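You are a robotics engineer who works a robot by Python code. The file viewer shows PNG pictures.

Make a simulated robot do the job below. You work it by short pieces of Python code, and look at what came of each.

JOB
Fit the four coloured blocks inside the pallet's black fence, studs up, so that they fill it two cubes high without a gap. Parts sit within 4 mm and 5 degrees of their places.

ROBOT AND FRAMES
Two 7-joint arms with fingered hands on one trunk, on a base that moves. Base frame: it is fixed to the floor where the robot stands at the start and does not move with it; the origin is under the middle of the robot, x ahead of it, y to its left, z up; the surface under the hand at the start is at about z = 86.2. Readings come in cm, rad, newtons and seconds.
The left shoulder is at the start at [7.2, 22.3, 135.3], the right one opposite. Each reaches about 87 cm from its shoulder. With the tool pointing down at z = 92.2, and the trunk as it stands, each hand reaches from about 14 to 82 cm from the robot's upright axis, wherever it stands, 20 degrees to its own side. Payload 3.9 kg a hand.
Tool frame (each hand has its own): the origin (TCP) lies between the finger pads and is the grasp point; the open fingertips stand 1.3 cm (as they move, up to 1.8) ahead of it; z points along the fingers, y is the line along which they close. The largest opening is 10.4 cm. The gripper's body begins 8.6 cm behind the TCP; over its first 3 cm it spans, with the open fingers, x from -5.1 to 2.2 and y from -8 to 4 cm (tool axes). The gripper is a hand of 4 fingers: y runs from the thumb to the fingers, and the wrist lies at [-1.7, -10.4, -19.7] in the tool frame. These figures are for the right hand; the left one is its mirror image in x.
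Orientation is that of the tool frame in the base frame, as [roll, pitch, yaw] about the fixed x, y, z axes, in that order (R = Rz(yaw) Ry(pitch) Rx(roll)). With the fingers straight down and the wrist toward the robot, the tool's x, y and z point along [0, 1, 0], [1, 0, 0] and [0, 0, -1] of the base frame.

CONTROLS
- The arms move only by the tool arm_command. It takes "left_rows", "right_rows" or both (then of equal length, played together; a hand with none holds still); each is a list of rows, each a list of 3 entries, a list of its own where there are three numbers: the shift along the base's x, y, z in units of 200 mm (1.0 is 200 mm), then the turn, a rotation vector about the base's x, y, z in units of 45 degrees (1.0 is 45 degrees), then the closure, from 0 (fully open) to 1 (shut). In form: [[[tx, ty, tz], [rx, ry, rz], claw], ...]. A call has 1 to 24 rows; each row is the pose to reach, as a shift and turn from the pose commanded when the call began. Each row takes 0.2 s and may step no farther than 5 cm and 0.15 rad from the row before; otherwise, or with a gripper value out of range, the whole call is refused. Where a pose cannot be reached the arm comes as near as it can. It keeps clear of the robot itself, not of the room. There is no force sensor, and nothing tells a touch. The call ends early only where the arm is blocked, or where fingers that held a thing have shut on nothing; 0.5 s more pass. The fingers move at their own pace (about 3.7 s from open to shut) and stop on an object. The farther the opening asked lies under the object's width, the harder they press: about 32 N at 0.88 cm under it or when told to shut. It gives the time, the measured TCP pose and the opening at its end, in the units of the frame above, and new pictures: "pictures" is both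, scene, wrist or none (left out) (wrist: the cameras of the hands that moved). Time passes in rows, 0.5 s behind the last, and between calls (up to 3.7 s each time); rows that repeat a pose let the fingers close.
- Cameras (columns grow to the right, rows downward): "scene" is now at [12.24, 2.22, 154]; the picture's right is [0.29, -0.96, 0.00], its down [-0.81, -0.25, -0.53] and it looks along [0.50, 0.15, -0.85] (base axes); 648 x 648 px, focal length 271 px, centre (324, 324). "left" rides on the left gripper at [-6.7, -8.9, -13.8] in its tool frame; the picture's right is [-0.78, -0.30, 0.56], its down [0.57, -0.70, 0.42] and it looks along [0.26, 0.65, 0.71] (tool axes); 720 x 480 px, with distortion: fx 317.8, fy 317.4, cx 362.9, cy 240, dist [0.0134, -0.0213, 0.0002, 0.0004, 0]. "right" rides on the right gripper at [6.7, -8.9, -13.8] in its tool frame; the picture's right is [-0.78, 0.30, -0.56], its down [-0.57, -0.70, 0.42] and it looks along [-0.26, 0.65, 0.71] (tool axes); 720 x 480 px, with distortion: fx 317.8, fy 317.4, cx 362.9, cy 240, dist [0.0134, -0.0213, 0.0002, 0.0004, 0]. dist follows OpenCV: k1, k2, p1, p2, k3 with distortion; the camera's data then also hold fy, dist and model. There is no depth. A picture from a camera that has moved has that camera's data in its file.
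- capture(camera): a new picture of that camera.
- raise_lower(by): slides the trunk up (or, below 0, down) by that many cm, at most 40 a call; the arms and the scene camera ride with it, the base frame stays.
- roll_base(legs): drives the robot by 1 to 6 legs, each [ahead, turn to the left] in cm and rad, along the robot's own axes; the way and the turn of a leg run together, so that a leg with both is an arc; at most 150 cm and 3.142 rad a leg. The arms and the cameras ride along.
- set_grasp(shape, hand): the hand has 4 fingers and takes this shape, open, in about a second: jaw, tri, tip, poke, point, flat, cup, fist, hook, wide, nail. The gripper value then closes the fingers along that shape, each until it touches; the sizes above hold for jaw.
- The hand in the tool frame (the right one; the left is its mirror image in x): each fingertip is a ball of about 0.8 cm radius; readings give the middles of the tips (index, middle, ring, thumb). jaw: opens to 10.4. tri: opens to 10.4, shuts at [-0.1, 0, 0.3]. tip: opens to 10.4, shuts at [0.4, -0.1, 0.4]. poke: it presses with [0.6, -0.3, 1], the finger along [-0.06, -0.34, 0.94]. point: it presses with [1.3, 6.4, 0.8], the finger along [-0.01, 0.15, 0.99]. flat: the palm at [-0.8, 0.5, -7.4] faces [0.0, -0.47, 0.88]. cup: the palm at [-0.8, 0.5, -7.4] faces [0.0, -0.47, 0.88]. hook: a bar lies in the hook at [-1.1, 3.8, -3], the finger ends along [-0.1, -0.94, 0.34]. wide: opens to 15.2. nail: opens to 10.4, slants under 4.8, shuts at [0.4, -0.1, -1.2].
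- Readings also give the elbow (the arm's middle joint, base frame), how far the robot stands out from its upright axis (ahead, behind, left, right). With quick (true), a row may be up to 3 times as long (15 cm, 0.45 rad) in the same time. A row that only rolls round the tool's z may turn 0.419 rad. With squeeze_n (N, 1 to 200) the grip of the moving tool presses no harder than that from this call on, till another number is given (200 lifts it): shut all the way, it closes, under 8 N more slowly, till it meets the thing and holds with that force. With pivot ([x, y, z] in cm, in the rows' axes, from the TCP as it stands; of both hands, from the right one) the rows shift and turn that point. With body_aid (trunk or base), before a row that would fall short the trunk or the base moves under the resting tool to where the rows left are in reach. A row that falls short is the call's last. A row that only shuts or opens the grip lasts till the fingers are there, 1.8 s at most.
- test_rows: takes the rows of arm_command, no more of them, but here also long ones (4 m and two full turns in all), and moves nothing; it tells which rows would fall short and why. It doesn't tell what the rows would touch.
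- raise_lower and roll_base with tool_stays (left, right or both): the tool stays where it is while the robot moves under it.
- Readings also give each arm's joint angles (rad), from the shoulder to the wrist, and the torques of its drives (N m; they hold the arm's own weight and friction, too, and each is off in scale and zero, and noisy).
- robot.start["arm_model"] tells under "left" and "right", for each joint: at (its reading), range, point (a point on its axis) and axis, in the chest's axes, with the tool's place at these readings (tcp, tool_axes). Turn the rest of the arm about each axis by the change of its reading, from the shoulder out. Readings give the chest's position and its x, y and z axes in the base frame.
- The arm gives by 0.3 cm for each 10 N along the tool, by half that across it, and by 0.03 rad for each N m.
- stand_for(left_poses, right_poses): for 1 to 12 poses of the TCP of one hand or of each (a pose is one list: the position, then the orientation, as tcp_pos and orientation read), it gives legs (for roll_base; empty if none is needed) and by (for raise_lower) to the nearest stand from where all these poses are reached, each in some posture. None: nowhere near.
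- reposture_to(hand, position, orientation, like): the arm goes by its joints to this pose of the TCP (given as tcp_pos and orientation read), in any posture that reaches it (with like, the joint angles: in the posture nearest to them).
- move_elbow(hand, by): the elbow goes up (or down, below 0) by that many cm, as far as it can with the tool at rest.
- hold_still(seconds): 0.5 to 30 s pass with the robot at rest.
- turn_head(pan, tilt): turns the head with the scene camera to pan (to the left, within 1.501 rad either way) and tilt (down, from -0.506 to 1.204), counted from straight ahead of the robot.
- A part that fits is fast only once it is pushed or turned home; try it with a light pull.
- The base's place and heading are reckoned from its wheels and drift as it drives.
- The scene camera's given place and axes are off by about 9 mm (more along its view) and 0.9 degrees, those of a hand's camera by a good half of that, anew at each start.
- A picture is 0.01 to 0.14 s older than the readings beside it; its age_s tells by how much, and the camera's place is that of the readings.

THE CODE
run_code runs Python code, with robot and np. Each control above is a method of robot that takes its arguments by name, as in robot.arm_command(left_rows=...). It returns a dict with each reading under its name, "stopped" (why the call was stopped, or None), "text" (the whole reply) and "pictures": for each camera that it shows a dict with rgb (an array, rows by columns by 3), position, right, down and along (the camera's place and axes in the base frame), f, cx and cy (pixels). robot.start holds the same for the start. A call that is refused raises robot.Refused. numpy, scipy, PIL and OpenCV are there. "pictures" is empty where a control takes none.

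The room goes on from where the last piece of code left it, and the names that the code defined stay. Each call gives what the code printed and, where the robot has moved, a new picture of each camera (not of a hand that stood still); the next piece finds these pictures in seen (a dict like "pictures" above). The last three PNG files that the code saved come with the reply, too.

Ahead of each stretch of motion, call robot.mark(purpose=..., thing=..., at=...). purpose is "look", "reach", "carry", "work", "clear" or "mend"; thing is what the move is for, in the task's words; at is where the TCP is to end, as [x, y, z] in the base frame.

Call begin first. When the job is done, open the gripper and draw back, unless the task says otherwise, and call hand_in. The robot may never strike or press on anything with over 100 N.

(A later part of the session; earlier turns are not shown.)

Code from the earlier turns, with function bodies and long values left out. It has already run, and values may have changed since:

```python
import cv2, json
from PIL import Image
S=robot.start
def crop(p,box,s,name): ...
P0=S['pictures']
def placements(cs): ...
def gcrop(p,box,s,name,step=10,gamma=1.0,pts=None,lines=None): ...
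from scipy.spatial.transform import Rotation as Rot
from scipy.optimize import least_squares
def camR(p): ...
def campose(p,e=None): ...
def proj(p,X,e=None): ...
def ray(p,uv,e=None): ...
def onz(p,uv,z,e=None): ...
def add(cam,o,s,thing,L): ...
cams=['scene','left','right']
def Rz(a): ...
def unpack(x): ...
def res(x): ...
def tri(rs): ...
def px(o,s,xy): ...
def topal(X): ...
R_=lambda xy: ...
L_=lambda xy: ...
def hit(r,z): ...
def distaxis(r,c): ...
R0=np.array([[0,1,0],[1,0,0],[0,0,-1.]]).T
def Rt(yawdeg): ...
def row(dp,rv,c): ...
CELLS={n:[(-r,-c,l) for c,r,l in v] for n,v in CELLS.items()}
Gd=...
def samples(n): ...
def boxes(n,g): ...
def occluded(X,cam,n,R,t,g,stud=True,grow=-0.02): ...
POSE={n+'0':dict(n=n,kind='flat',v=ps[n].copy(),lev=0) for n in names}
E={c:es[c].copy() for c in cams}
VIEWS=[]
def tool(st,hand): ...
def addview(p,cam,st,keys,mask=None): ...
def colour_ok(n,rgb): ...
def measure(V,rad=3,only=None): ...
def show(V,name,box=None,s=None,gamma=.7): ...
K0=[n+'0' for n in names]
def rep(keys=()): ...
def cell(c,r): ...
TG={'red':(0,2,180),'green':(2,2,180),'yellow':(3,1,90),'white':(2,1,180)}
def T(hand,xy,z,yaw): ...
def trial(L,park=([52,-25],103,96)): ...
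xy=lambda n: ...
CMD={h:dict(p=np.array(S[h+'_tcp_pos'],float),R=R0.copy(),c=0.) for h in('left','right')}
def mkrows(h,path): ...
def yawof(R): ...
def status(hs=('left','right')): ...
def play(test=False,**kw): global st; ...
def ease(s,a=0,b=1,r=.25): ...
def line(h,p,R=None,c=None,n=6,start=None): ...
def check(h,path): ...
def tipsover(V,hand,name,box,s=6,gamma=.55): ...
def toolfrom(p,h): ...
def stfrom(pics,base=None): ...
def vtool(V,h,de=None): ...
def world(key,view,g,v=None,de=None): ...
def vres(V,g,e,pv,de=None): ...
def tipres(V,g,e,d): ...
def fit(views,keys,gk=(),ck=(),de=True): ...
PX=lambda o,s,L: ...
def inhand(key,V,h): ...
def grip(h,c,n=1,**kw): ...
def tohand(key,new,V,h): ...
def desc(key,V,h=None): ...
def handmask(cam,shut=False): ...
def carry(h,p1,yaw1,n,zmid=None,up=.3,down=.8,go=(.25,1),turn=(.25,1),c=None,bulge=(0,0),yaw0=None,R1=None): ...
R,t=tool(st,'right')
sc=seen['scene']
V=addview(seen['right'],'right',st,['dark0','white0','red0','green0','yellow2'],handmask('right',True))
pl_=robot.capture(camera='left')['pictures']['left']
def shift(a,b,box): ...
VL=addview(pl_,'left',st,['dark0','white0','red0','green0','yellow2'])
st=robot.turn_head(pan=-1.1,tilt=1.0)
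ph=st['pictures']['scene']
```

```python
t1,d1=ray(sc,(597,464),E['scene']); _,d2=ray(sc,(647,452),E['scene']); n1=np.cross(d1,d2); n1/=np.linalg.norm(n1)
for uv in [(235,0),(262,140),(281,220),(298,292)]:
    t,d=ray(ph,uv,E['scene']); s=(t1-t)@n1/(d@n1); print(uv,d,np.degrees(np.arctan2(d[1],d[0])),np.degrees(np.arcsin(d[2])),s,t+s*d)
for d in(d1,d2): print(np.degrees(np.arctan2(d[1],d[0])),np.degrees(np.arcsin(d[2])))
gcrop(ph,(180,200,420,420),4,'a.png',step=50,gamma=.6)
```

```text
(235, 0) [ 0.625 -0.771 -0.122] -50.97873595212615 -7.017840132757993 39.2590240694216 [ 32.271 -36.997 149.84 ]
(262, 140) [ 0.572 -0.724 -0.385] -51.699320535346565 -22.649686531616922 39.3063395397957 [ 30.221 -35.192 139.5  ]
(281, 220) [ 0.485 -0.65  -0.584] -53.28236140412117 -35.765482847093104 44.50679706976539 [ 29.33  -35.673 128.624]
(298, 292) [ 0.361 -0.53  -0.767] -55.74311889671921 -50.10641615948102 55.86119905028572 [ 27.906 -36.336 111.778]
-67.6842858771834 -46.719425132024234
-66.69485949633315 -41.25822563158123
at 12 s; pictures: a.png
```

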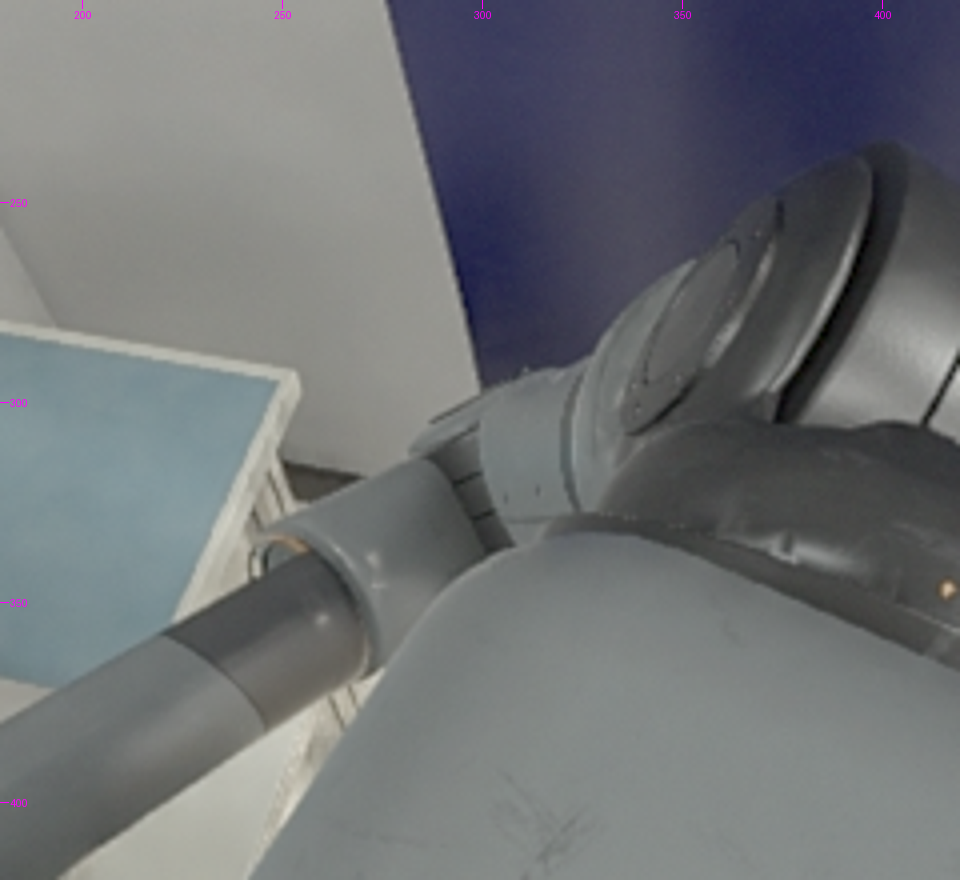

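```python
AM=S['arm_model']
def fk(h,q,chest=None):
    m=AM[h]; R=np.eye(3); t=np.zeros(3); pts=[]; ax=[]
    for i in range(7):
        p=R@np.array(m['point'][i])+t; a=R@np.array(m['axis'][i]); a/=np.linalg.norm(a); pts.append(p); ax.append(a)
        Q=Rot.from_rotvec(a*(q[i]-m['at'][i])).as_matrix(); R=Q@R; t=Q@(t-p)+p
    c=np.array([0.02,0.06,135.36] if chest is None else chest)
    return R@np.array(m['tool_axes']).T,R@np.array(m['tcp'])+t+c,np.array(pts)+c,np.array(ax)
def simik(h,q,path):
    q=np.array(q,float); out=[]
    for p,R,_ in path:
        for it in range(12):
            Rf,tf,pts,ax=fk(h,q); J=np.r_[np.cross(ax,tf-pts).T/100,ax.T]
            e=np.r_[(p-tf)/100,Rot.from_matrix(R@Rf.T).as_rotvec()]
            q=q+0.5*np.linalg.pinv(J)@e
        out.append(q.copy())
    return out
def ik(h,q0,p,R,ey):
    def f(q):
        Rf,tf,pts,_=fk(h,q); return np.r_[tf-p,30*Rot.from_matrix(R@Rf.T).as_rotvec(),.3*(pts[3][1]-ey)]
    rg=np.array(AM[h]['range']); s=least_squares(f,q0,bounds=(rg[:,0],rg[:,1])); return s.x,s.cost
q=np.array(st['right_joint angles']); print(fk('right',q)[1:3])
# does a least-motion model give the elbow that was seen?
qs=simik('right',[0.545,0.072,-1.169,1.559,-0.129,-1.658,1.539],[(np.array([48,10.2,z]),Rt(-15),1) for z in (98,101,104)]+[(np.array([48-s,10.2-9.2*s,104]),Rt(-15+21.8*s),1) for s in (.25,.5,.75,1)])
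print(qs[-1],q,fk('right',qs[-1])[2][3])
for P,yw,ey in [([60,-24,105],50,-22),([58,-24,105],30,-22),([58,-24,106],50,-21)]:
    q1,c=ik('right',q,np.array(P),Rt(yw),ey); print(P,yw,q1,c)
    for s in np.linspace(0,1,6):
        R,t,pts,_=fk('right',q+(q1-q)*s); print('  ',t,'tilt %.1f yaw %.0f'%(np.degrees(np.arccos(-R[2,2].clip(-1,1))),yawof(R)),'elbow',pts[3],'fore',pts[4],'wrist',pts[5])
pr_=robot.capture(camera='right')['pictures']['right']
print('creep px',shift(V['p']['rgb'],pr_['rgb'],(272,278,335,338)))
```

```text
(array([ 47.028,   1.075, 104.32 ]), array([[  7.   , -15.3  , 135.37 ],
       [  7.922, -22.194, 135.569],
       [ 11.753, -25.653, 128.601],
       [ 22.32 , -31.26 , 112.003],
       [ 26.806, -20.96 , 113.261],
       [ 36.838,  -1.98 , 123.937],
       [ 40.13 ,  -1.556, 119.554]]))
[ 0.457  0.441 -0.997  2.112  0.059 -1.616  1.088] [ 0.463  0.445 -0.995  2.119  0.068 -1.616  1.093] [ 22.158 -31.173 111.873]
[60, -24, 105] 50 [ 0.51   0.013  0.31   1.669  0.452 -1.763 -0.85 ] 1.5351766231377189e-28
   [ 47.028   1.075 104.32 ] tilt 0.4 yaw 7 elbow [ 22.32  -31.26  112.003] fore [ 26.806 -20.96  113.261] wrist [ 36.838  -1.98  123.937]
   [ 53.021  -3.456 107.816] tilt 4.8 yaw 13 elbow [ 23.1   -29.227 111.797] fore [ 29.655 -20.456 114.607] wrist [ 43.251  -5.718 127.751]
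   [ 57.178  -9.054 109.979] tilt 7.9 yaw 20 elbow [ 23.682 -27.314 111.685] fore [ 31.956 -20.742 115.703] wrist [ 48.482 -11.465 130.389]
   [ 59.577 -14.912 110.286] tilt 8.5 yaw 28 elbow [ 24.055 -25.499 111.61 ] fore [ 33.61  -21.61  116.231] wrist [ 52.227 -18.584 131.034]
   [ 60.428 -20.163 108.56 ] tilt 6.0 yaw 39 elbow [ 24.208 -23.743 111.533] fore [ 34.554 -22.748 115.978] wrist [ 54.288 -26.148 129.163]
   [ 60. -24. 105.] tilt 0.0 yaw 50 elbow [ 24.137 -22.    111.434] fore [ 34.759 -23.788 114.864] wrist [ 54.576 -33.081 124.65 ]
[58, -24, 105] 30 [ 0.343  0.001  0.181  1.866  0.31  -1.637 -0.497] 1.8478772840236096e-27
   [ 47.028   1.075 104.32 ] tilt 0.4 yaw 7 elbow [ 22.32  -31.26  112.003] fore [ 26.806 -20.96  113.261] wrist [ 36.838  -1.98  123.937]
   [ 51.789  -2.085 107.715] tilt 1.4 yaw 11 elbow [ 22.155 -29.265 111.236] fore [ 28.455 -20.315 114.064] wrist [ 41.655  -5.329 127.33 ]
   [ 55.457  -6.739 109.755] tilt 2.4 yaw 16 elbow [ 21.824 -27.364 110.58 ] fore [ 29.738 -20.36  114.593] wrist [ 45.673 -10.388 129.476]
   [ 57.823 -12.37  110.062] tilt 2.4 yaw 20 elbow [ 21.322 -25.538 110.004] fore [ 30.551 -20.957 114.655] wrist [ 48.57  -16.726 129.896]
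   [ 58.711 -18.349 108.46 ] tilt 1.7 yaw 25 elbow [ 20.645 -23.762 109.495] fore [ 30.787 -21.895 114.124] wrist [ 50.034 -23.733 128.302]
   [ 58. -24. 105.] tilt 0.0 yaw 30 elbow [ 19.789 -22.    109.048] fore [ 30.355 -22.917 112.96 ] wrist [ 49.796 -30.678 124.649]
[58, -24, 106] 50 [ 0.481 -0.029  0.328  1.764  0.425 -1.827 -0.854] 9.449951768096799e-22
   [ 47.028   1.075 104.32 ] tilt 0.4 yaw 7 elbow [ 22.32  -31.26  112.003] fore [ 26.806 -20.96  113.261] wrist [ 36.838  -1.98  123.937]
   [ 52.589  -3.21  108.332] tilt 4.3 yaw 13 elbow [ 22.951 -29.029 111.646] fore [ 29.407 -20.256 114.671] wrist [ 42.764  -5.664 128.217]
   [ 56.349  -8.692 110.824] tilt 7.1 yaw 20 elbow [ 23.371 -26.917 111.404] fore [ 31.472 -20.37  115.798] wrist [ 47.543 -11.379 131.151]
   [ 58.383 -14.557 111.304] tilt 7.7 yaw 29 elbow [ 23.568 -24.903 111.221] fore [ 32.907 -21.095 116.326] wrist [ 50.899 -18.486 131.957]
   [ 58.861 -19.933 109.626] tilt 5.5 yaw 39 elbow [ 23.531 -22.946 111.058] fore [ 33.641 -22.12  116.049] wrist [ 52.622 -26.071 130.154]
   [ 58. -24. 106.] tilt 0.0 yaw 50 elbow [ 23.257 -21.    110.902] fore [ 33.626 -23.076 114.896] wrist [ 52.576 -33.081 125.65 ]
creep px [ 0.016 -0.003]
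at 12 s; pictures: none, as the robot has not moved
```

```python
P=np.array([58,-24,105.]); q1,_=ik('right',q,P,Rt(40),-22)
robot.mark(purpose='mend',thing='yellow block',at=list(map(float,P)))
st=robot.reposture_to(hand='right',position=list(map(float,P)),orientation=list(map(float,Rot.from_matrix(Rt(40)).as_euler('xyz'))),like=list(map(float,q1)))
CMD['right']=dict(p=P,R=Rt(40),c=1.0); status(['right']); print(st['right_elbow'],st['stands out'],st['chest axes'],st['text'][-200:])
robot.mark(purpose='look',thing='room beside the left elbow',at=list(map(float,P)))
st=robot.turn_head(pan=0.75,tilt=1.05)
```

```text
t 14.4 stopped None chest [0.1, -0.01, 135.28] [0.16, -0.19, 0.004]
right [ 57.92 -23.92 104.96] yaw 39.83 err [-0.08  0.08 -0.04] [ 0.102 -0.033 -0.168] w 0.65 
  tips [[0.86, 1.45, 0.48], [-1.16, 0.89, 0.32], [-2.98, -0.36, -6.52], [-0.13, -0.87, 0.27]] 
  q [0.375, 0.045, 0.202, 1.831, 0.44, -1.695, -0.628] tau [14.32, 3.31, -1.77, 9.57, -0.07, 0.94, 0.24]
[20.75, -23.18, 109.37] [63.8, 23.5, 33.9, 36.5] [[1.0, 0.0, -0.0005], [0.0, 1.0, 0.0001], [0.0005, -0.0001, 1.0]] .16, -0.19, 0.004]
stands out: [63.8, 23.5, 33.9, 36.5]
chest position: [0.1, -0.01, 135.28]
chest axes: [[1.0, 0.0, -0.0005], [0.0, 1.0, 0.0001], [0.0005, -0.0001, 1.0]]
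head pan, tilt: [-1.1, 0.998]
at 17 s; pictures: scene, right
```

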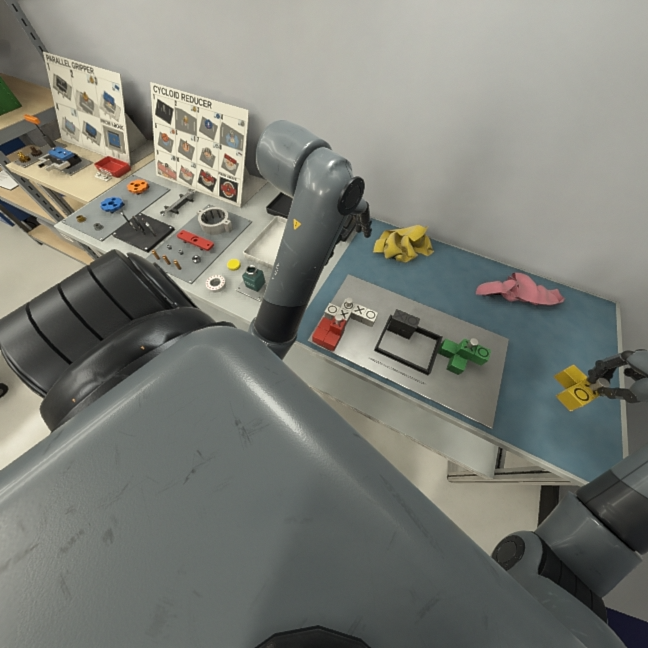

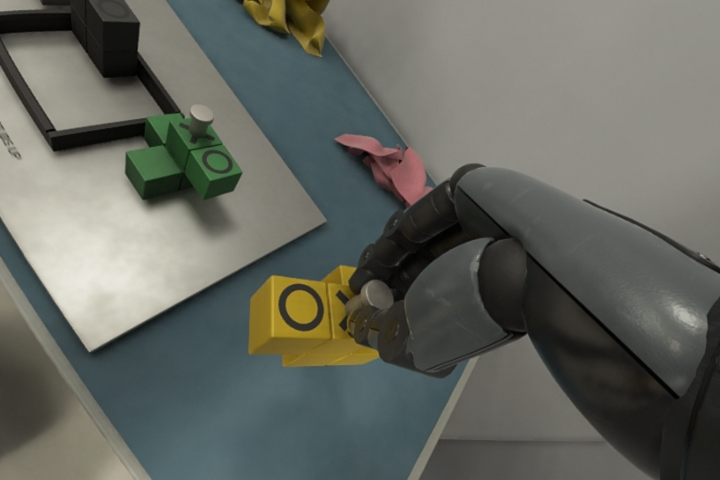

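```python
KS=['dark0','white0','red0','green0']
VR=addview(seen['right'],'right',st,KS+['yellow2'],handmask('right',True))
VS=addview(seen['scene'],'scene',st,KS); 
for rad in (5,3,2):
    measure(VR,rad); measure(VS,min(rad,3)); sd=fit([v for v in VIEWS if v is not VL],K0+['yellow1','yellow2'],['z0','tr','td'],cams)
rep(K0); desc('yellow2',VR,'right'); print(POSE['yellow2']['v'],VR['de'],VS['de'])
def elbows(h,path,q=None,every=4):
    qs=simik(h,st[h+'_joint angles'] if q is None else q,path); rg=np.array(AM[h]['range'])
    El=np.array([fk(h,x)[2][3] for x in qs]); Q=np.array(qs)
    print(h,'elbow min',El.min(0),'max',El.max(0),'end',El[-1],'margin',np.minimum(Q-rg[:,0],rg[:,1]-Q).min(0)); return qs[-1]
def seg(a,ya,b,yb,n=14): return [(np.array(a)+(np.array(b)-np.array(a))*s,Rt(ya+(yb-ya)*s),0) for s in np.arange(1,n+1)/n]
way=[(CMD['left']['p'],0),([39.7,25.1,96],-150),([39.7,25.1,103],-150),([46,12.8,103],30),([46,12.8,96],30),([57.2,-3,96],25),([57.2,-3,105],25),([47.8,6.3,105],-153),([47.8,6.3,96],-153),([47.5,27.9,92],-122),([47.5,27.9,102],-122),([51.1,7.2,102],58),([51.1,7.2,95],58)]
qq=None
for (a,ya),(b,yb) in zip(way,way[1:]): qq=elbows('left',seg(a,ya,b,yb),qq)
```

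```text
{'a': 3.4, 'h': 3.4, 'z0': 86.942, 'sh': 2.5, 'g': 0.08, 'ro': 1.303, 'ri': 0.932, 'xl': 1.497, 'xw': 0.244, 'hr': 0.898, 'fx0': -8.479, 'fx1': 1.786, 'fy0': -12.009, 'fy1': 1.767, 'fh': 1.963, 'fw': 0.73, 'tr': 0.788, 'td': 0.04}
{'scene': array([ 0.499, -0.145, -0.631,  0.002,  0.018, -0.012]), 'left': array([ 0.01 , -0.364,  0.138, -0.006, -0.006,  0.006]), 'right': array([-0.193, -0.258, -0.031, -0.   ,  0.003,  0.002])}
dark0 [52.526 14.656  0.277] 15.89
yellow0 [48.152 10.039  0.169] 9.66
green0 [57.149 -3.031  0.245] 14.01
red0 [39.657 25.099  0.289] 16.57
white0 [47.532 27.87   0.278] 15.93
yellow2 foot [ 57.885 -24.26   96.637] yaw 67.80 lean(deg) [3.569 3.226] ('in hand', array([0.047, 0.304, 1.577]))
[-0.289  0.027 -8.351 -0.003  0.087  0.487] [-0.031 -0.084  0.043 -0.001 -0.     0.   ] [-0.016 -0.008 -0.005  0.    -0.     0.   ]
left elbow min [ 10.831  24.828 106.752] max [ 15.225  34.434 110.165] end [ 15.225  34.434 110.165] margin [ 1.184  0.473  2.266  0.008  1.694 -0.249  1.055]
left elbow min [ 15.301  33.691 110.177] max [ 16.882  34.41  110.375] end [ 16.882  33.691 110.375] margin [ 1.329  0.826  2.402  0.531  1.572 -0.429  1.066]
left elbow min [  3.444   9.797 106.315] max [ 16.259  32.553 109.673] end [  4.491   9.797 109.278] margin [ 0.91  -0.     2.085  0.169  1.602 -0.363  1.39 ]
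left elbow min [  2.544   9.925 108.771] max [  4.305  11.467 109.234] end [  2.544  11.467 108.771] margin [0.861 0.005 2.086 0.478 1.985 0.557 2.259]
left elbow min [  3.381   7.217 108.794] max [ 15.504  11.131 111.923] end [ 15.504   7.217 111.923] margin [ 0.893 -0.098  2.112  0.633  1.96   0.696  1.999]
left elbow min [ 15.521   5.401 112.012] max [ 16.549   7.086 113.57 ] end [ 16.549   5.401 113.57 ] margin [ 1.426 -0.166  2.235  1.115  1.962  0.526  2.011]
left elbow min [ 14.191   6.276 109.772] max [ 26.138  19.383 113.052] end [ 26.138  19.383 113.052] margin [ 1.353 -0.134  2.201  0.654  1.908 -0.378  1.287]
left elbow min [ 24.802  19.54  111.929] max [ 26.004  20.919 112.929] end [ 24.802  20.919 111.929] margin [ 1.695  0.396  2.242  0.954  1.914 -0.363  1.114]
left elbow min [ 19.771  21.707 110.047] max [ 24.288  30.213 111.549] end [ 19.771  30.213 110.257] margin [ 1.479  0.463  2.267  1.001  1.952 -0.161  1.112]
left elbow min [ 19.806  29.665 110.271] max [ 21.497  30.205 110.969] end [ 21.497  29.665 110.969] margin [ 1.48   0.676  2.394  0.838  1.864 -0.32   1.126]
left elbow min [  7.348   2.539 107.262] max [ 20.48   28.014 114.434] end [ 10.832   2.539 114.434] margin [ 1.027 -0.329  2.252  0.382  1.556 -0.244  1.477]
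left elbow min [ 10.279   2.642 113.002] max [ 10.76    4.078 114.326] end [ 10.279   4.078 113.002] margin [ 1.171 -0.325  2.353  0.972  1.559  0.515  1.7  ]
at 17 s; pictures: none, as the robot has not moved
```

```python
robot.mark(purpose='reach',thing='red block',at=[39.8,25.2,95.4])
st=robot.set_grasp(shape='tri',hand='left')
pl=carry('left',[39.85,25.2,98.8],-150,22,go=(0,1),turn=(0,1),c=.65); check('left',pl)
play(left=pl); print(st['left_elbow'])
```

```text
left 22 max step 1.0462236959840712 0.13522695650782598
t 22.4 stopped None chest [0.15, -0.05, 135.37] [0.16, -0.19, 0.004]
left [39.94 25.24 98.76] yaw -149.99 err [ 0.09  0.04 -0.04] [0.281 0.201 0.011] w 3.4 
  tips [[-0.95, 2.59, 0.4], [1.12, 2.59, 0.44], [3.01, -0.71, -5.38], [0.02, -2.74, 0.28]] 
  q [0.429, 1.068, -0.616, 1.93, 1.733, -1.773, -1.819] tau [8.15, 10.74, 11.71, 2.92, 0.07, -0.23, 0.15]
[19.27, 46.13, 123.16]
at 22 s; pictures: scene, left
```

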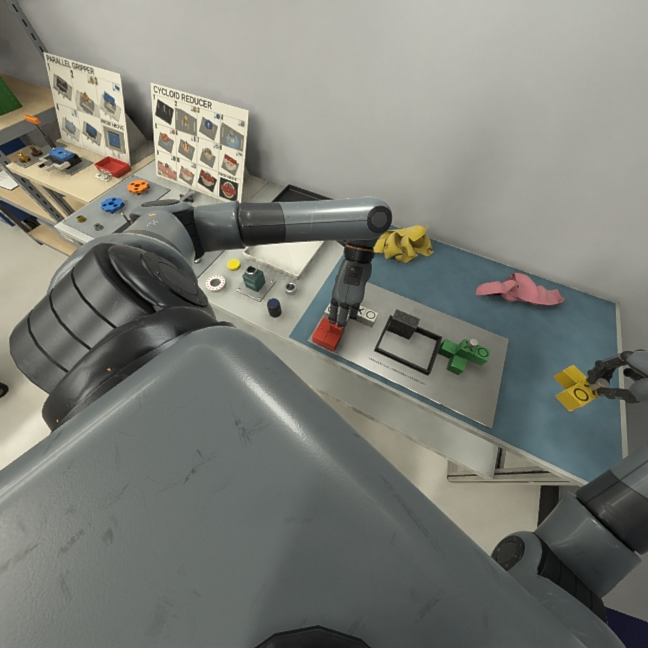

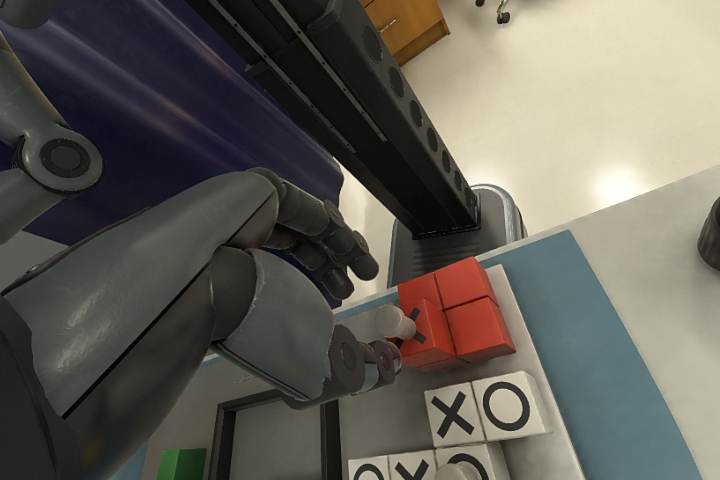

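```python
VIEWS.remove(VL) if False else None
CAL=[v for v in VIEWS if v is not VL]
V=addview(seen['left'],'left',st,KS,handmask('left')); CAL.append(V)
for rad in (7,4,2):
    measure(V,rad); sd=fit(CAL,K0+['yellow1','yellow2'],['z0','tr','td'],cams)
rep(K0); print(vtool(V,'left')[1],V['de'],inhand('red0',V,'left'),np.median(abs(vres(V,Gd,E['left']+V['de'],{}))))
show(V,'a.png'); tipsover(V,'left','b.png',(300,220,460,400))
```

```text
{'a': 3.4, 'h': 3.4, 'z0': 86.906, 'sh': 2.5, 'g': 0.08, 'ro': 1.303, 'ri': 0.932, 'xl': 1.497, 'xw': 0.244, 'hr': 0.898, 'fx0': -8.479, 'fx1': 1.786, 'fy0': -12.009, 'fy1': 1.767, 'fh': 1.963, 'fw': 0.73, 'tr': 0.764, 'td': 0.026}
{'scene': array([ 0.497, -0.189, -0.546,  0.002,  0.018, -0.01 ]), 'left': array([-0.032, -0.398,  0.249, -0.005, -0.007,  0.008]), 'right': array([-0.214, -0.331,  0.036, -0.002,  0.003,  0.004])}
dark0 [52.63  14.677  0.274] 15.72
yellow0 [48.244 10.071  0.166] 9.53
green0 [57.205 -3.015  0.242] 13.88
red0 [39.792 25.157  0.29 ] 16.59
white0 [47.671 27.906  0.275] 15.78
[39.925 25.2   98.757] [-0.064 -0.075  0.007  0.    -0.001  0.   ] [-0.003  0.132  5.051] 0.13358764816567703
at 22 s; pictures: a.png, b.png
```

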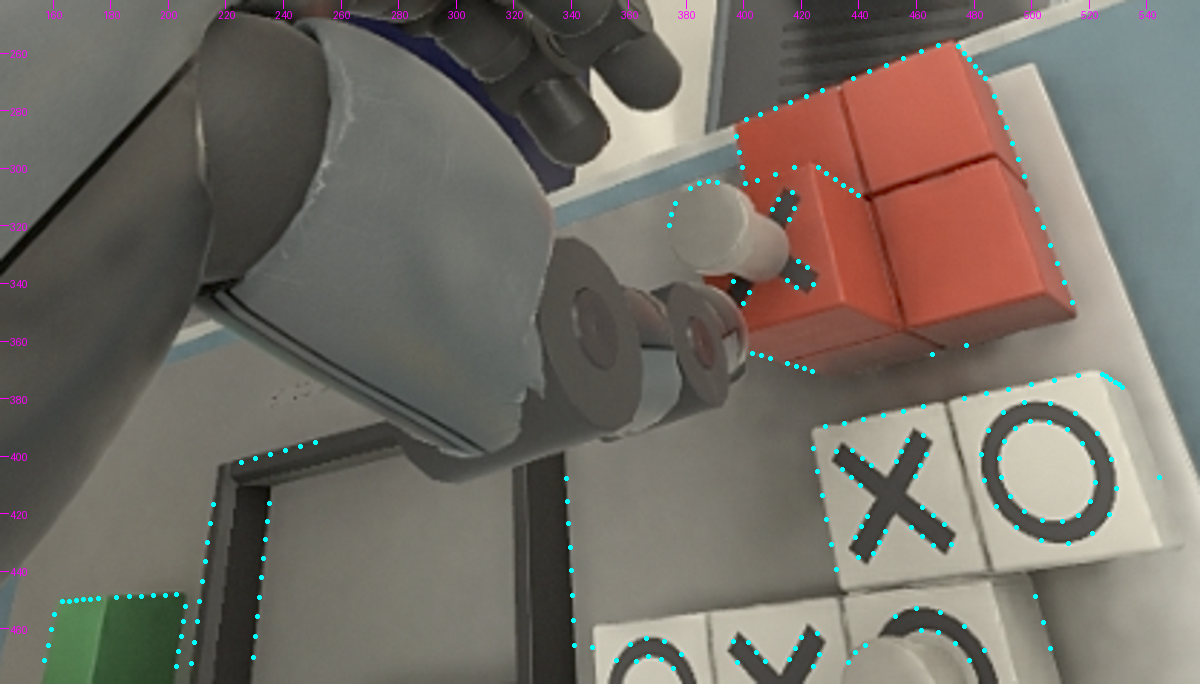

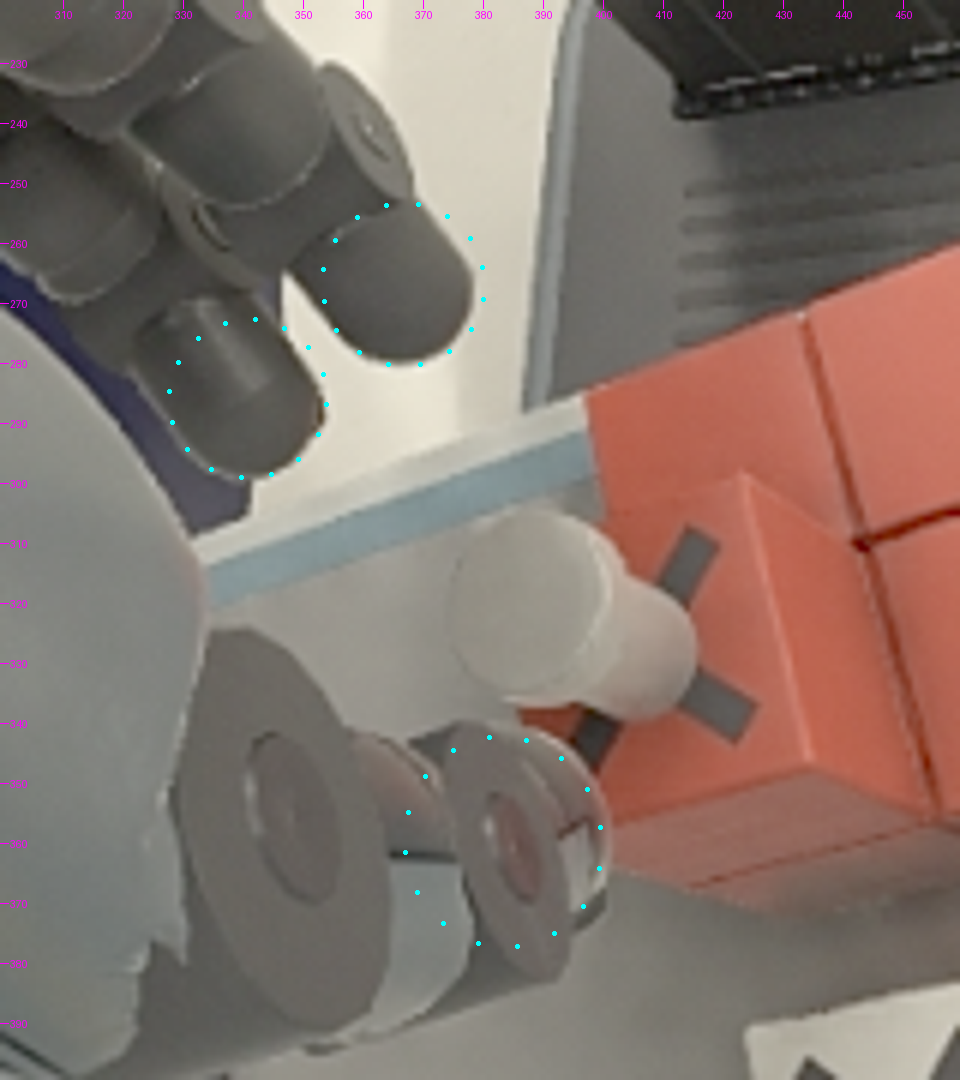

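```python
p=CMD['left']['p']+[0.06,-0.02,-3.42]
play(left=line('left',p,c=.68,n=5)+[(p,CMD['left']['R'],.68)]+[(p,CMD['left']['R'],1.0)]*2,squeeze_n=24)
def look(h,keys,free=(),rads=(6,4,2),shut=True):
    V=addview(robot.capture(camera=h)['pictures'][h],h,st,keys,handmask(h,shut))
    for rad in rads:
        measure(V,rad); sd=fit([V],list(free))
    print('de',V['de'],'tool',vtool(V,h)[1],'res',np.median(abs(vres(V,Gd,E[h]+V['de'],{}))),sd[1],{k:len(m) for k,m in V['M'].items()})
    for k in free: desc(k,V,h)
    return V
tohand('red0','red1',V,'left'); POSE['red1']['v'][2]+=3.45
V=look('left',['dark0','white0','green0','red1'],['red1']); show(V,'a.png',(320,200,540,420))
```

```text
t 25.8 stopped None chest [0.16, -0.06, 135.37] [0.16, -0.19, 0.004]
left [39.97 25.05 95.32] yaw -149.87 err [ 0.06 -0.13 -0.06] [0.273 0.329 0.126] w 0.23 
  tips [[-0.81, 1.45, 0.54], [1.07, 0.48, 0.21], [2.93, -0.64, -5.96], [0.11, -0.95, 0.22]] 
  q [0.421, 1.019, -0.665, 1.864, 1.667, -1.74, -1.862] tau [9.03, 10.89, 11.35, 2.9, -0.06, -0.25, 0.05]
de [-0.048  0.022  0.032 -0.001  0.    -0.   ] tool [40.044 25.049 95.429] res 0.11857132396858196 {'red1': array([0.039, 0.027, 0.066, 0.006, 0.005, 0.006])} {'dark0': 50, 'white0': 118, 'green0': 18, 'red1': 65}
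red1 foot [39.722 25.014 86.936] yaw 15.09 lean(deg) [-0.786 -0.224] ('in hand', array([-0.145,  0.383,  1.696]))
at 26 s; pictures: scene, left, a.png
```

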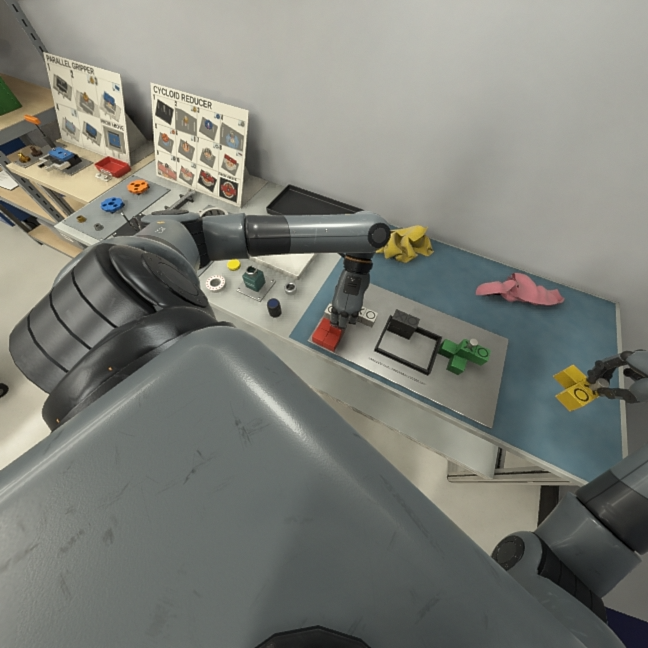

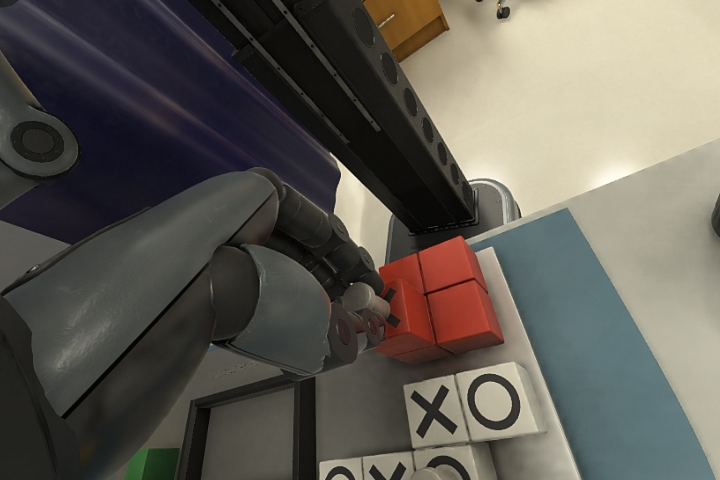

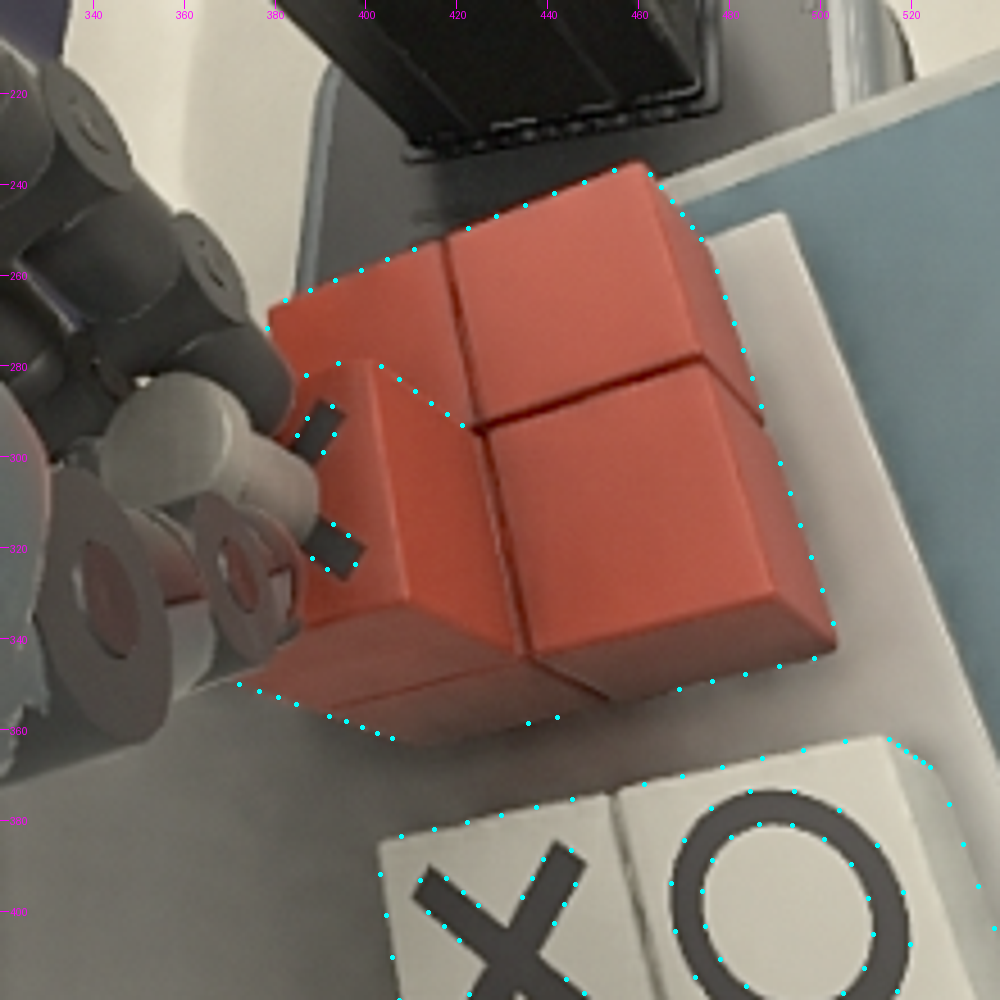

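```python
robot.mark(purpose='carry',thing='red block',at=[*map(float,cell(0,2)),95.4])
play(left=line('left',CMD['left']['p']+[-.1,-.1,2.5],n=5))
def newkey(old,new): POSE[new]=dict(POSE[old],v=POSE[old]['v'].copy())
newkey('red1','red2')
V=look('left',['dark0','white0','green0','red2'],['red2'],rads=(10,7,4,2)); show(V,'a.png',(320,200,540,420))
```

```text
t 27.2 stopped None chest [0.18, -0.04, 135.37] [0.16, -0.19, 0.004]
left [39.94 24.9  97.91] yaw -149.99 err [ 0.13 -0.18  0.03] [0.281 0.201 0.011] w 0.19 
  tips [[-0.84, 1.41, 0.54], [1.23, 0.22, 0.15], [3.02, -0.49, -6.4], [0.12, -0.67, 0.19]] 
  q [0.426, 1.051, -0.628, 1.916, 1.71, -1.763, -1.826] tau [9.43, 12.0, 12.28, 3.23, 0.2, -0.34, 0.21]
de [-0.087 -0.035 -0.016 -0.001 -0.    -0.001] tool [39.978 24.982 97.846] res 0.18068486439090678 {'red2': array([0.081, 0.048, 0.16 , 0.011, 0.01 , 0.013])} {'dark0': 48, 'white0': 118, 'green0': 21, 'red2': 50}
red2 foot [39.052 23.285 86.866] yaw 8.26 lean(deg) [-0.964 -1.114] ('in hand', array([1.078, 1.813, 4.18 ]))
at 27 s; pictures: scene, left, a.png
```

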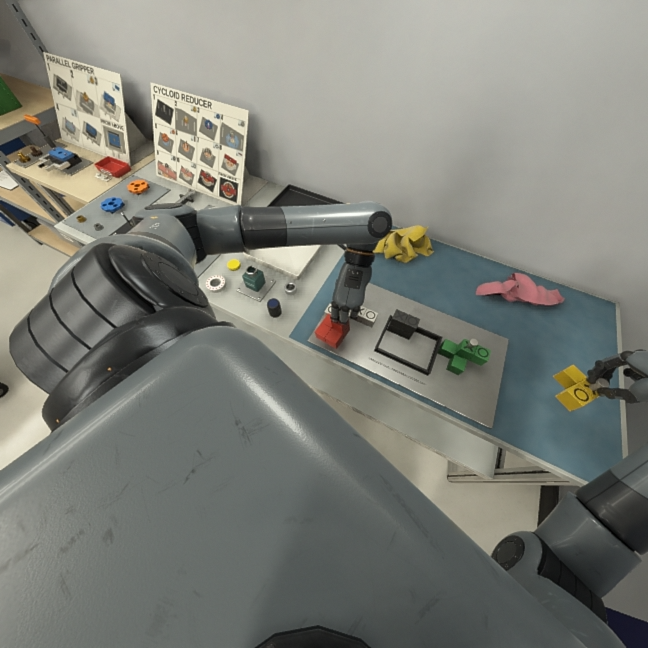

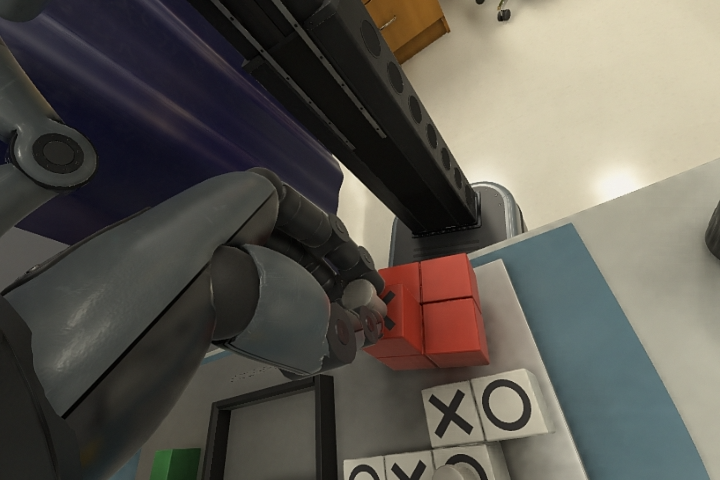

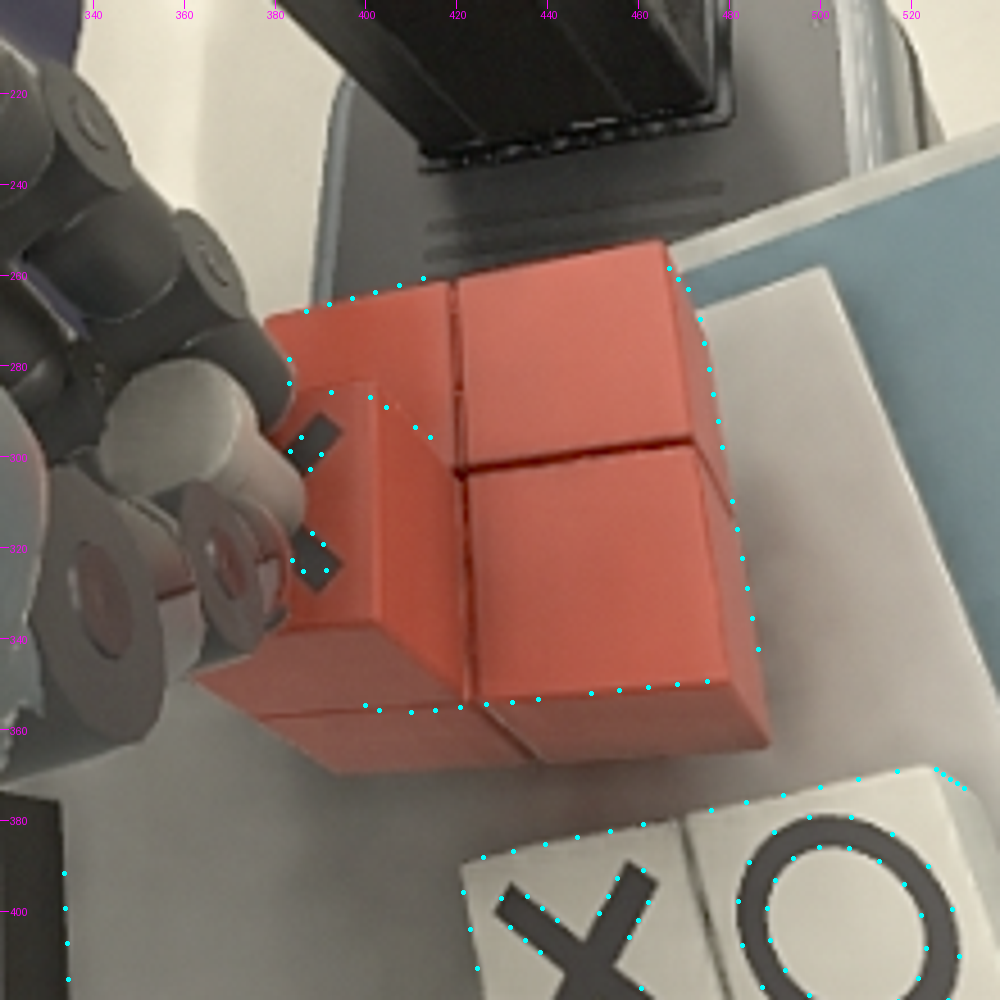

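```python
def manual(key,V,o,s,L,v0=None):
    n=POSE[key]['n']; top=(max(c[2] for c in CELLS[n])+1)*3.4
    X=np.array([[0,0,top+2.5] if c=='s' else [-c[1]*3.37,-c[0]*3.37,c[2]*3.4] for c,_ in L]); U=np.array([px(o,s,u) for _,u in L])
    def f(v):
        R,t=world(key,V,Gd,v); return (proj(V['p'],X@R.T+t,E[V['cam']]+V['de'])-U).ravel()
    r=least_squares(f,POSE[key]['v'] if v0 is None else v0); POSE[key]['v']=r.x; print('manual rms',np.sqrt(np.mean(r.fun**2)))
manual('red2',V,(320,200),1000/220,[((-1.5,1.5,1),(663,238)),((-1.5,-.5,1),(727,680)),((-1.5,-.5,0),(770,746)),((.5,-.5,0),(333,774)),((-.5,-.5,2),(378,623)),((-.5,.5,2),(372,381)),((-.5,.5,1),(462,474)),((-.5,-.5,1),(470,703)),('s',(168,428))],POSE['red1']['v'])
for rad in(3,2): measure(V,rad); sd=fit([V],['red2'])
desc('red2',V,'left'); show(V,'a.png',(320,200,540,420))
def corners(key,V):
    R,t=world(key,V,Gd); B=boxes(POSE[key]['n'],Gd)
    return np.array([[b[i][0],b[j][1],b[k][2]] for b in B for i in(0,1) for j in(0,1) for k in(0,1)])@R.T+t
print('lowest',corners('red2',V)[:,2].min())
print('creep',shift(V['p']['rgb'],seen['left']['rgb'],(400,270,480,360)))
```

```text
manual rms 0.6547884243625839
red2 foot [40.38  23.895 89.424] yaw 8.84 lean(deg) [-6.75   6.388] ('in hand', array([0.091, 0.509, 1.713]))
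lowest 88.28018180796967
creep [ 0.013 -0.   ]
at 27 s; pictures: a.png
```

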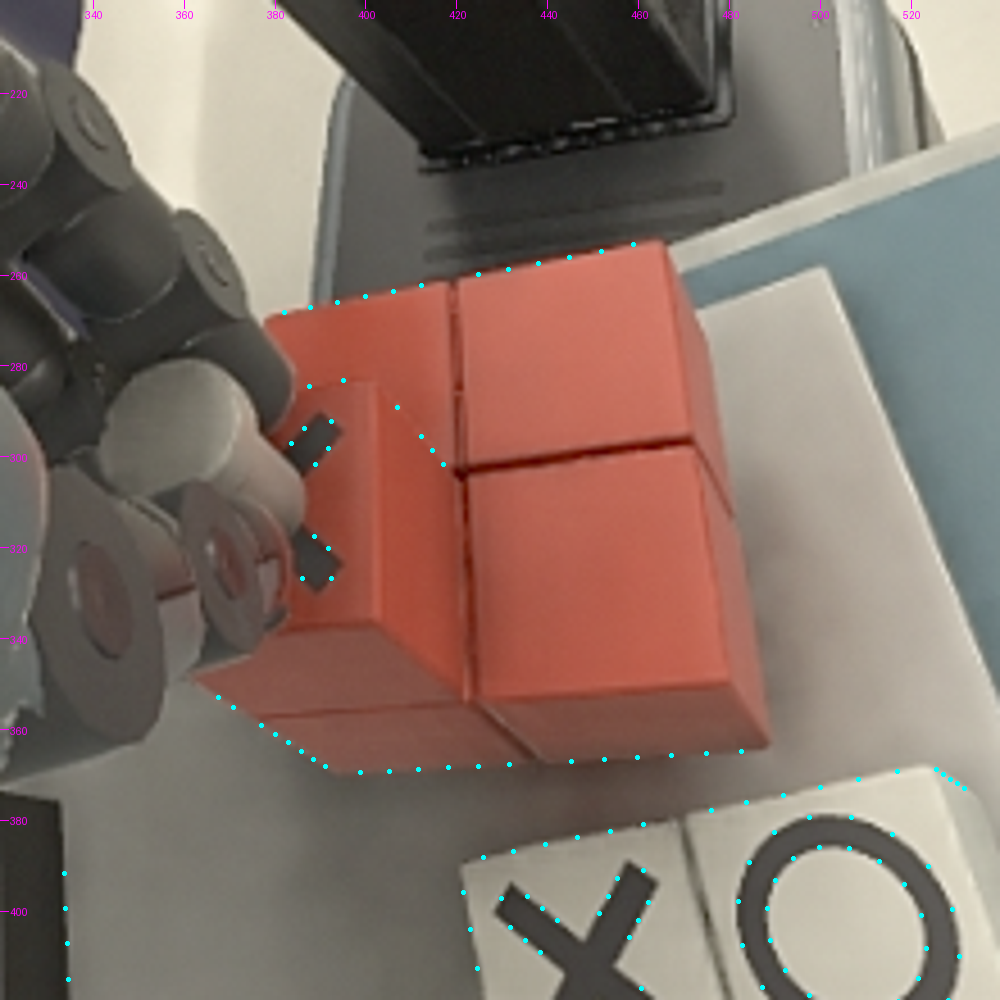

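```python
def goal(n,off=(0,0,0),dyaw=0):
    c,r,k=TG[n]; ps_=POSE['dark0']['v'][2]
    return Rz(ps_+np.radians(k+dyaw)),np.r_[cell(c,r),Gd['z0']+(3.4 if n=='white' else 0)]+Rz(ps_)@np.array(off,float)
def toolfor(v,Rd,td):
    Rh=Rd@(R0.T@Rot.from_rotvec([v[3],v[4],0]).as_matrix()@Rz(v[5])).T
    return Rh,td-Rh@R0.T@v[:3]
def scaled(v,k,L=8.1):
    w=v.copy(); w[3:5]*=k
    a=Rot.from_rotvec([v[3],v[4],0]).apply([0,0,L]); b=Rot.from_rotvec([w[3],w[4],0]).apply([0,0,L]); w[:3]+=a-b; return w
Rh,th=toolfor(scaled(POSE['red2']['v'],1.25),*goal('red',(-2,0,4.2))); print(th,yawof(Rh),Rh[:,2])
pl=carry('left',th,yawof(Rh),28,zmid=100.2,up=.2,down=.8,go=(.1,1),turn=(0.03,1),R1=Rh); check('left',pl); play(test=True,left=pl)
Rh2,th2=toolfor(scaled(POSE['red2']['v'],2),*goal('red'))
play(test=True,left=pl[::2]+[(th2,Rh2,1)])
```

```text
[43.569 12.089 99.571] 37.65061368353702 [ 0.167 -0.123 -0.978]
left 28 max step 0.715550201124899 0.13706194838481303
every row is in reach
left fingertips at the last pose, as now bent (base frame): [[45.3, 12.2, 99.4], [43.1, 13.0, 99.3], [40.4, 14.9, 105.2], [43.0, 11.6, 99.3]]
every row is in reach
left fingertips at the last pose, as now bent (base frame): [[47.2, 12.8, 95.3], [45.0, 13.5, 94.9], [41.7, 15.8, 100.4], [44.9, 12.2, 95.1]]
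at 27 s; pictures: scene
```

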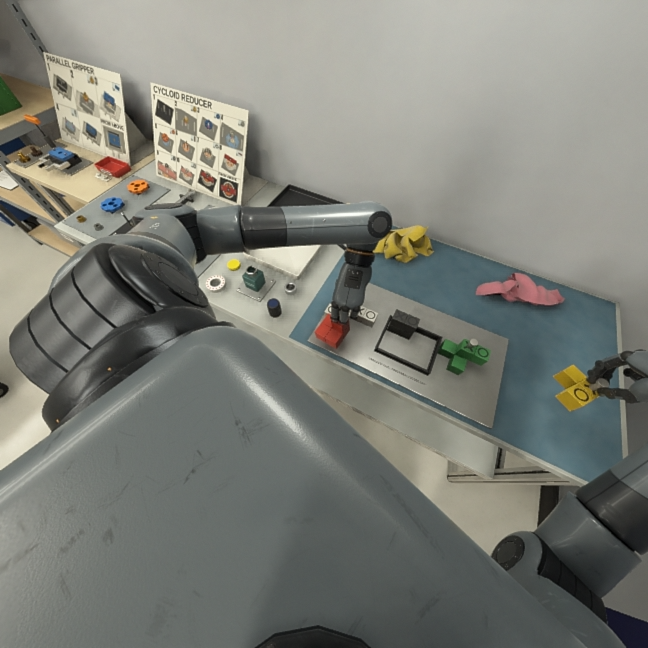

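```python
play(left=pl); print(st['left_elbow'])
newkey('red2','red3')
V=look('left',['dark0','white0','green0','red3'],['red3'],rads=(6,4,2)); show(V,'a.png',(280,160,600,460))
```

```text
t 33.8 stopped None chest [0.16, -0.05, 135.33] [0.16, -0.19, 0.004]
left [43.64 12.1  99.49] yaw 37.84 err [ 0.071  0.011 -0.081] [ 0.02  -0.107  0.191] w 0.1 
  tips [[-0.84, 1.41, 0.54], [1.14, 0.08, 0.03], [3.02, -0.49, -6.4], [0.0, -0.62, 0.22]] 
  q [-0.148, 0.293, -0.761, 2.178, -0.559, -1.562, 1.41] tau [3.98, -1.73, 3.18, 7.36, -1.25, 0.49, 0.13]
[4.51, 28.61, 107.18]
de [ 0.052 -0.091 -0.061  0.     0.002  0.   ] tool [43.615 12.001 99.587] res 0.15969747115423363 {'red3': array([0.065, 0.067, 0.071, 0.009, 0.007, 0.009])} {'dark0': 134, 'white0': 0, 'green0': 80, 'red3': 48}
red3 foot [44.298 12.457 91.127] yaw -160.82 lean(deg) [-0.852 -2.133] ('in hand', array([0.147, 0.481, 1.703]))
at 34 s; pictures: scene, left, a.png
```

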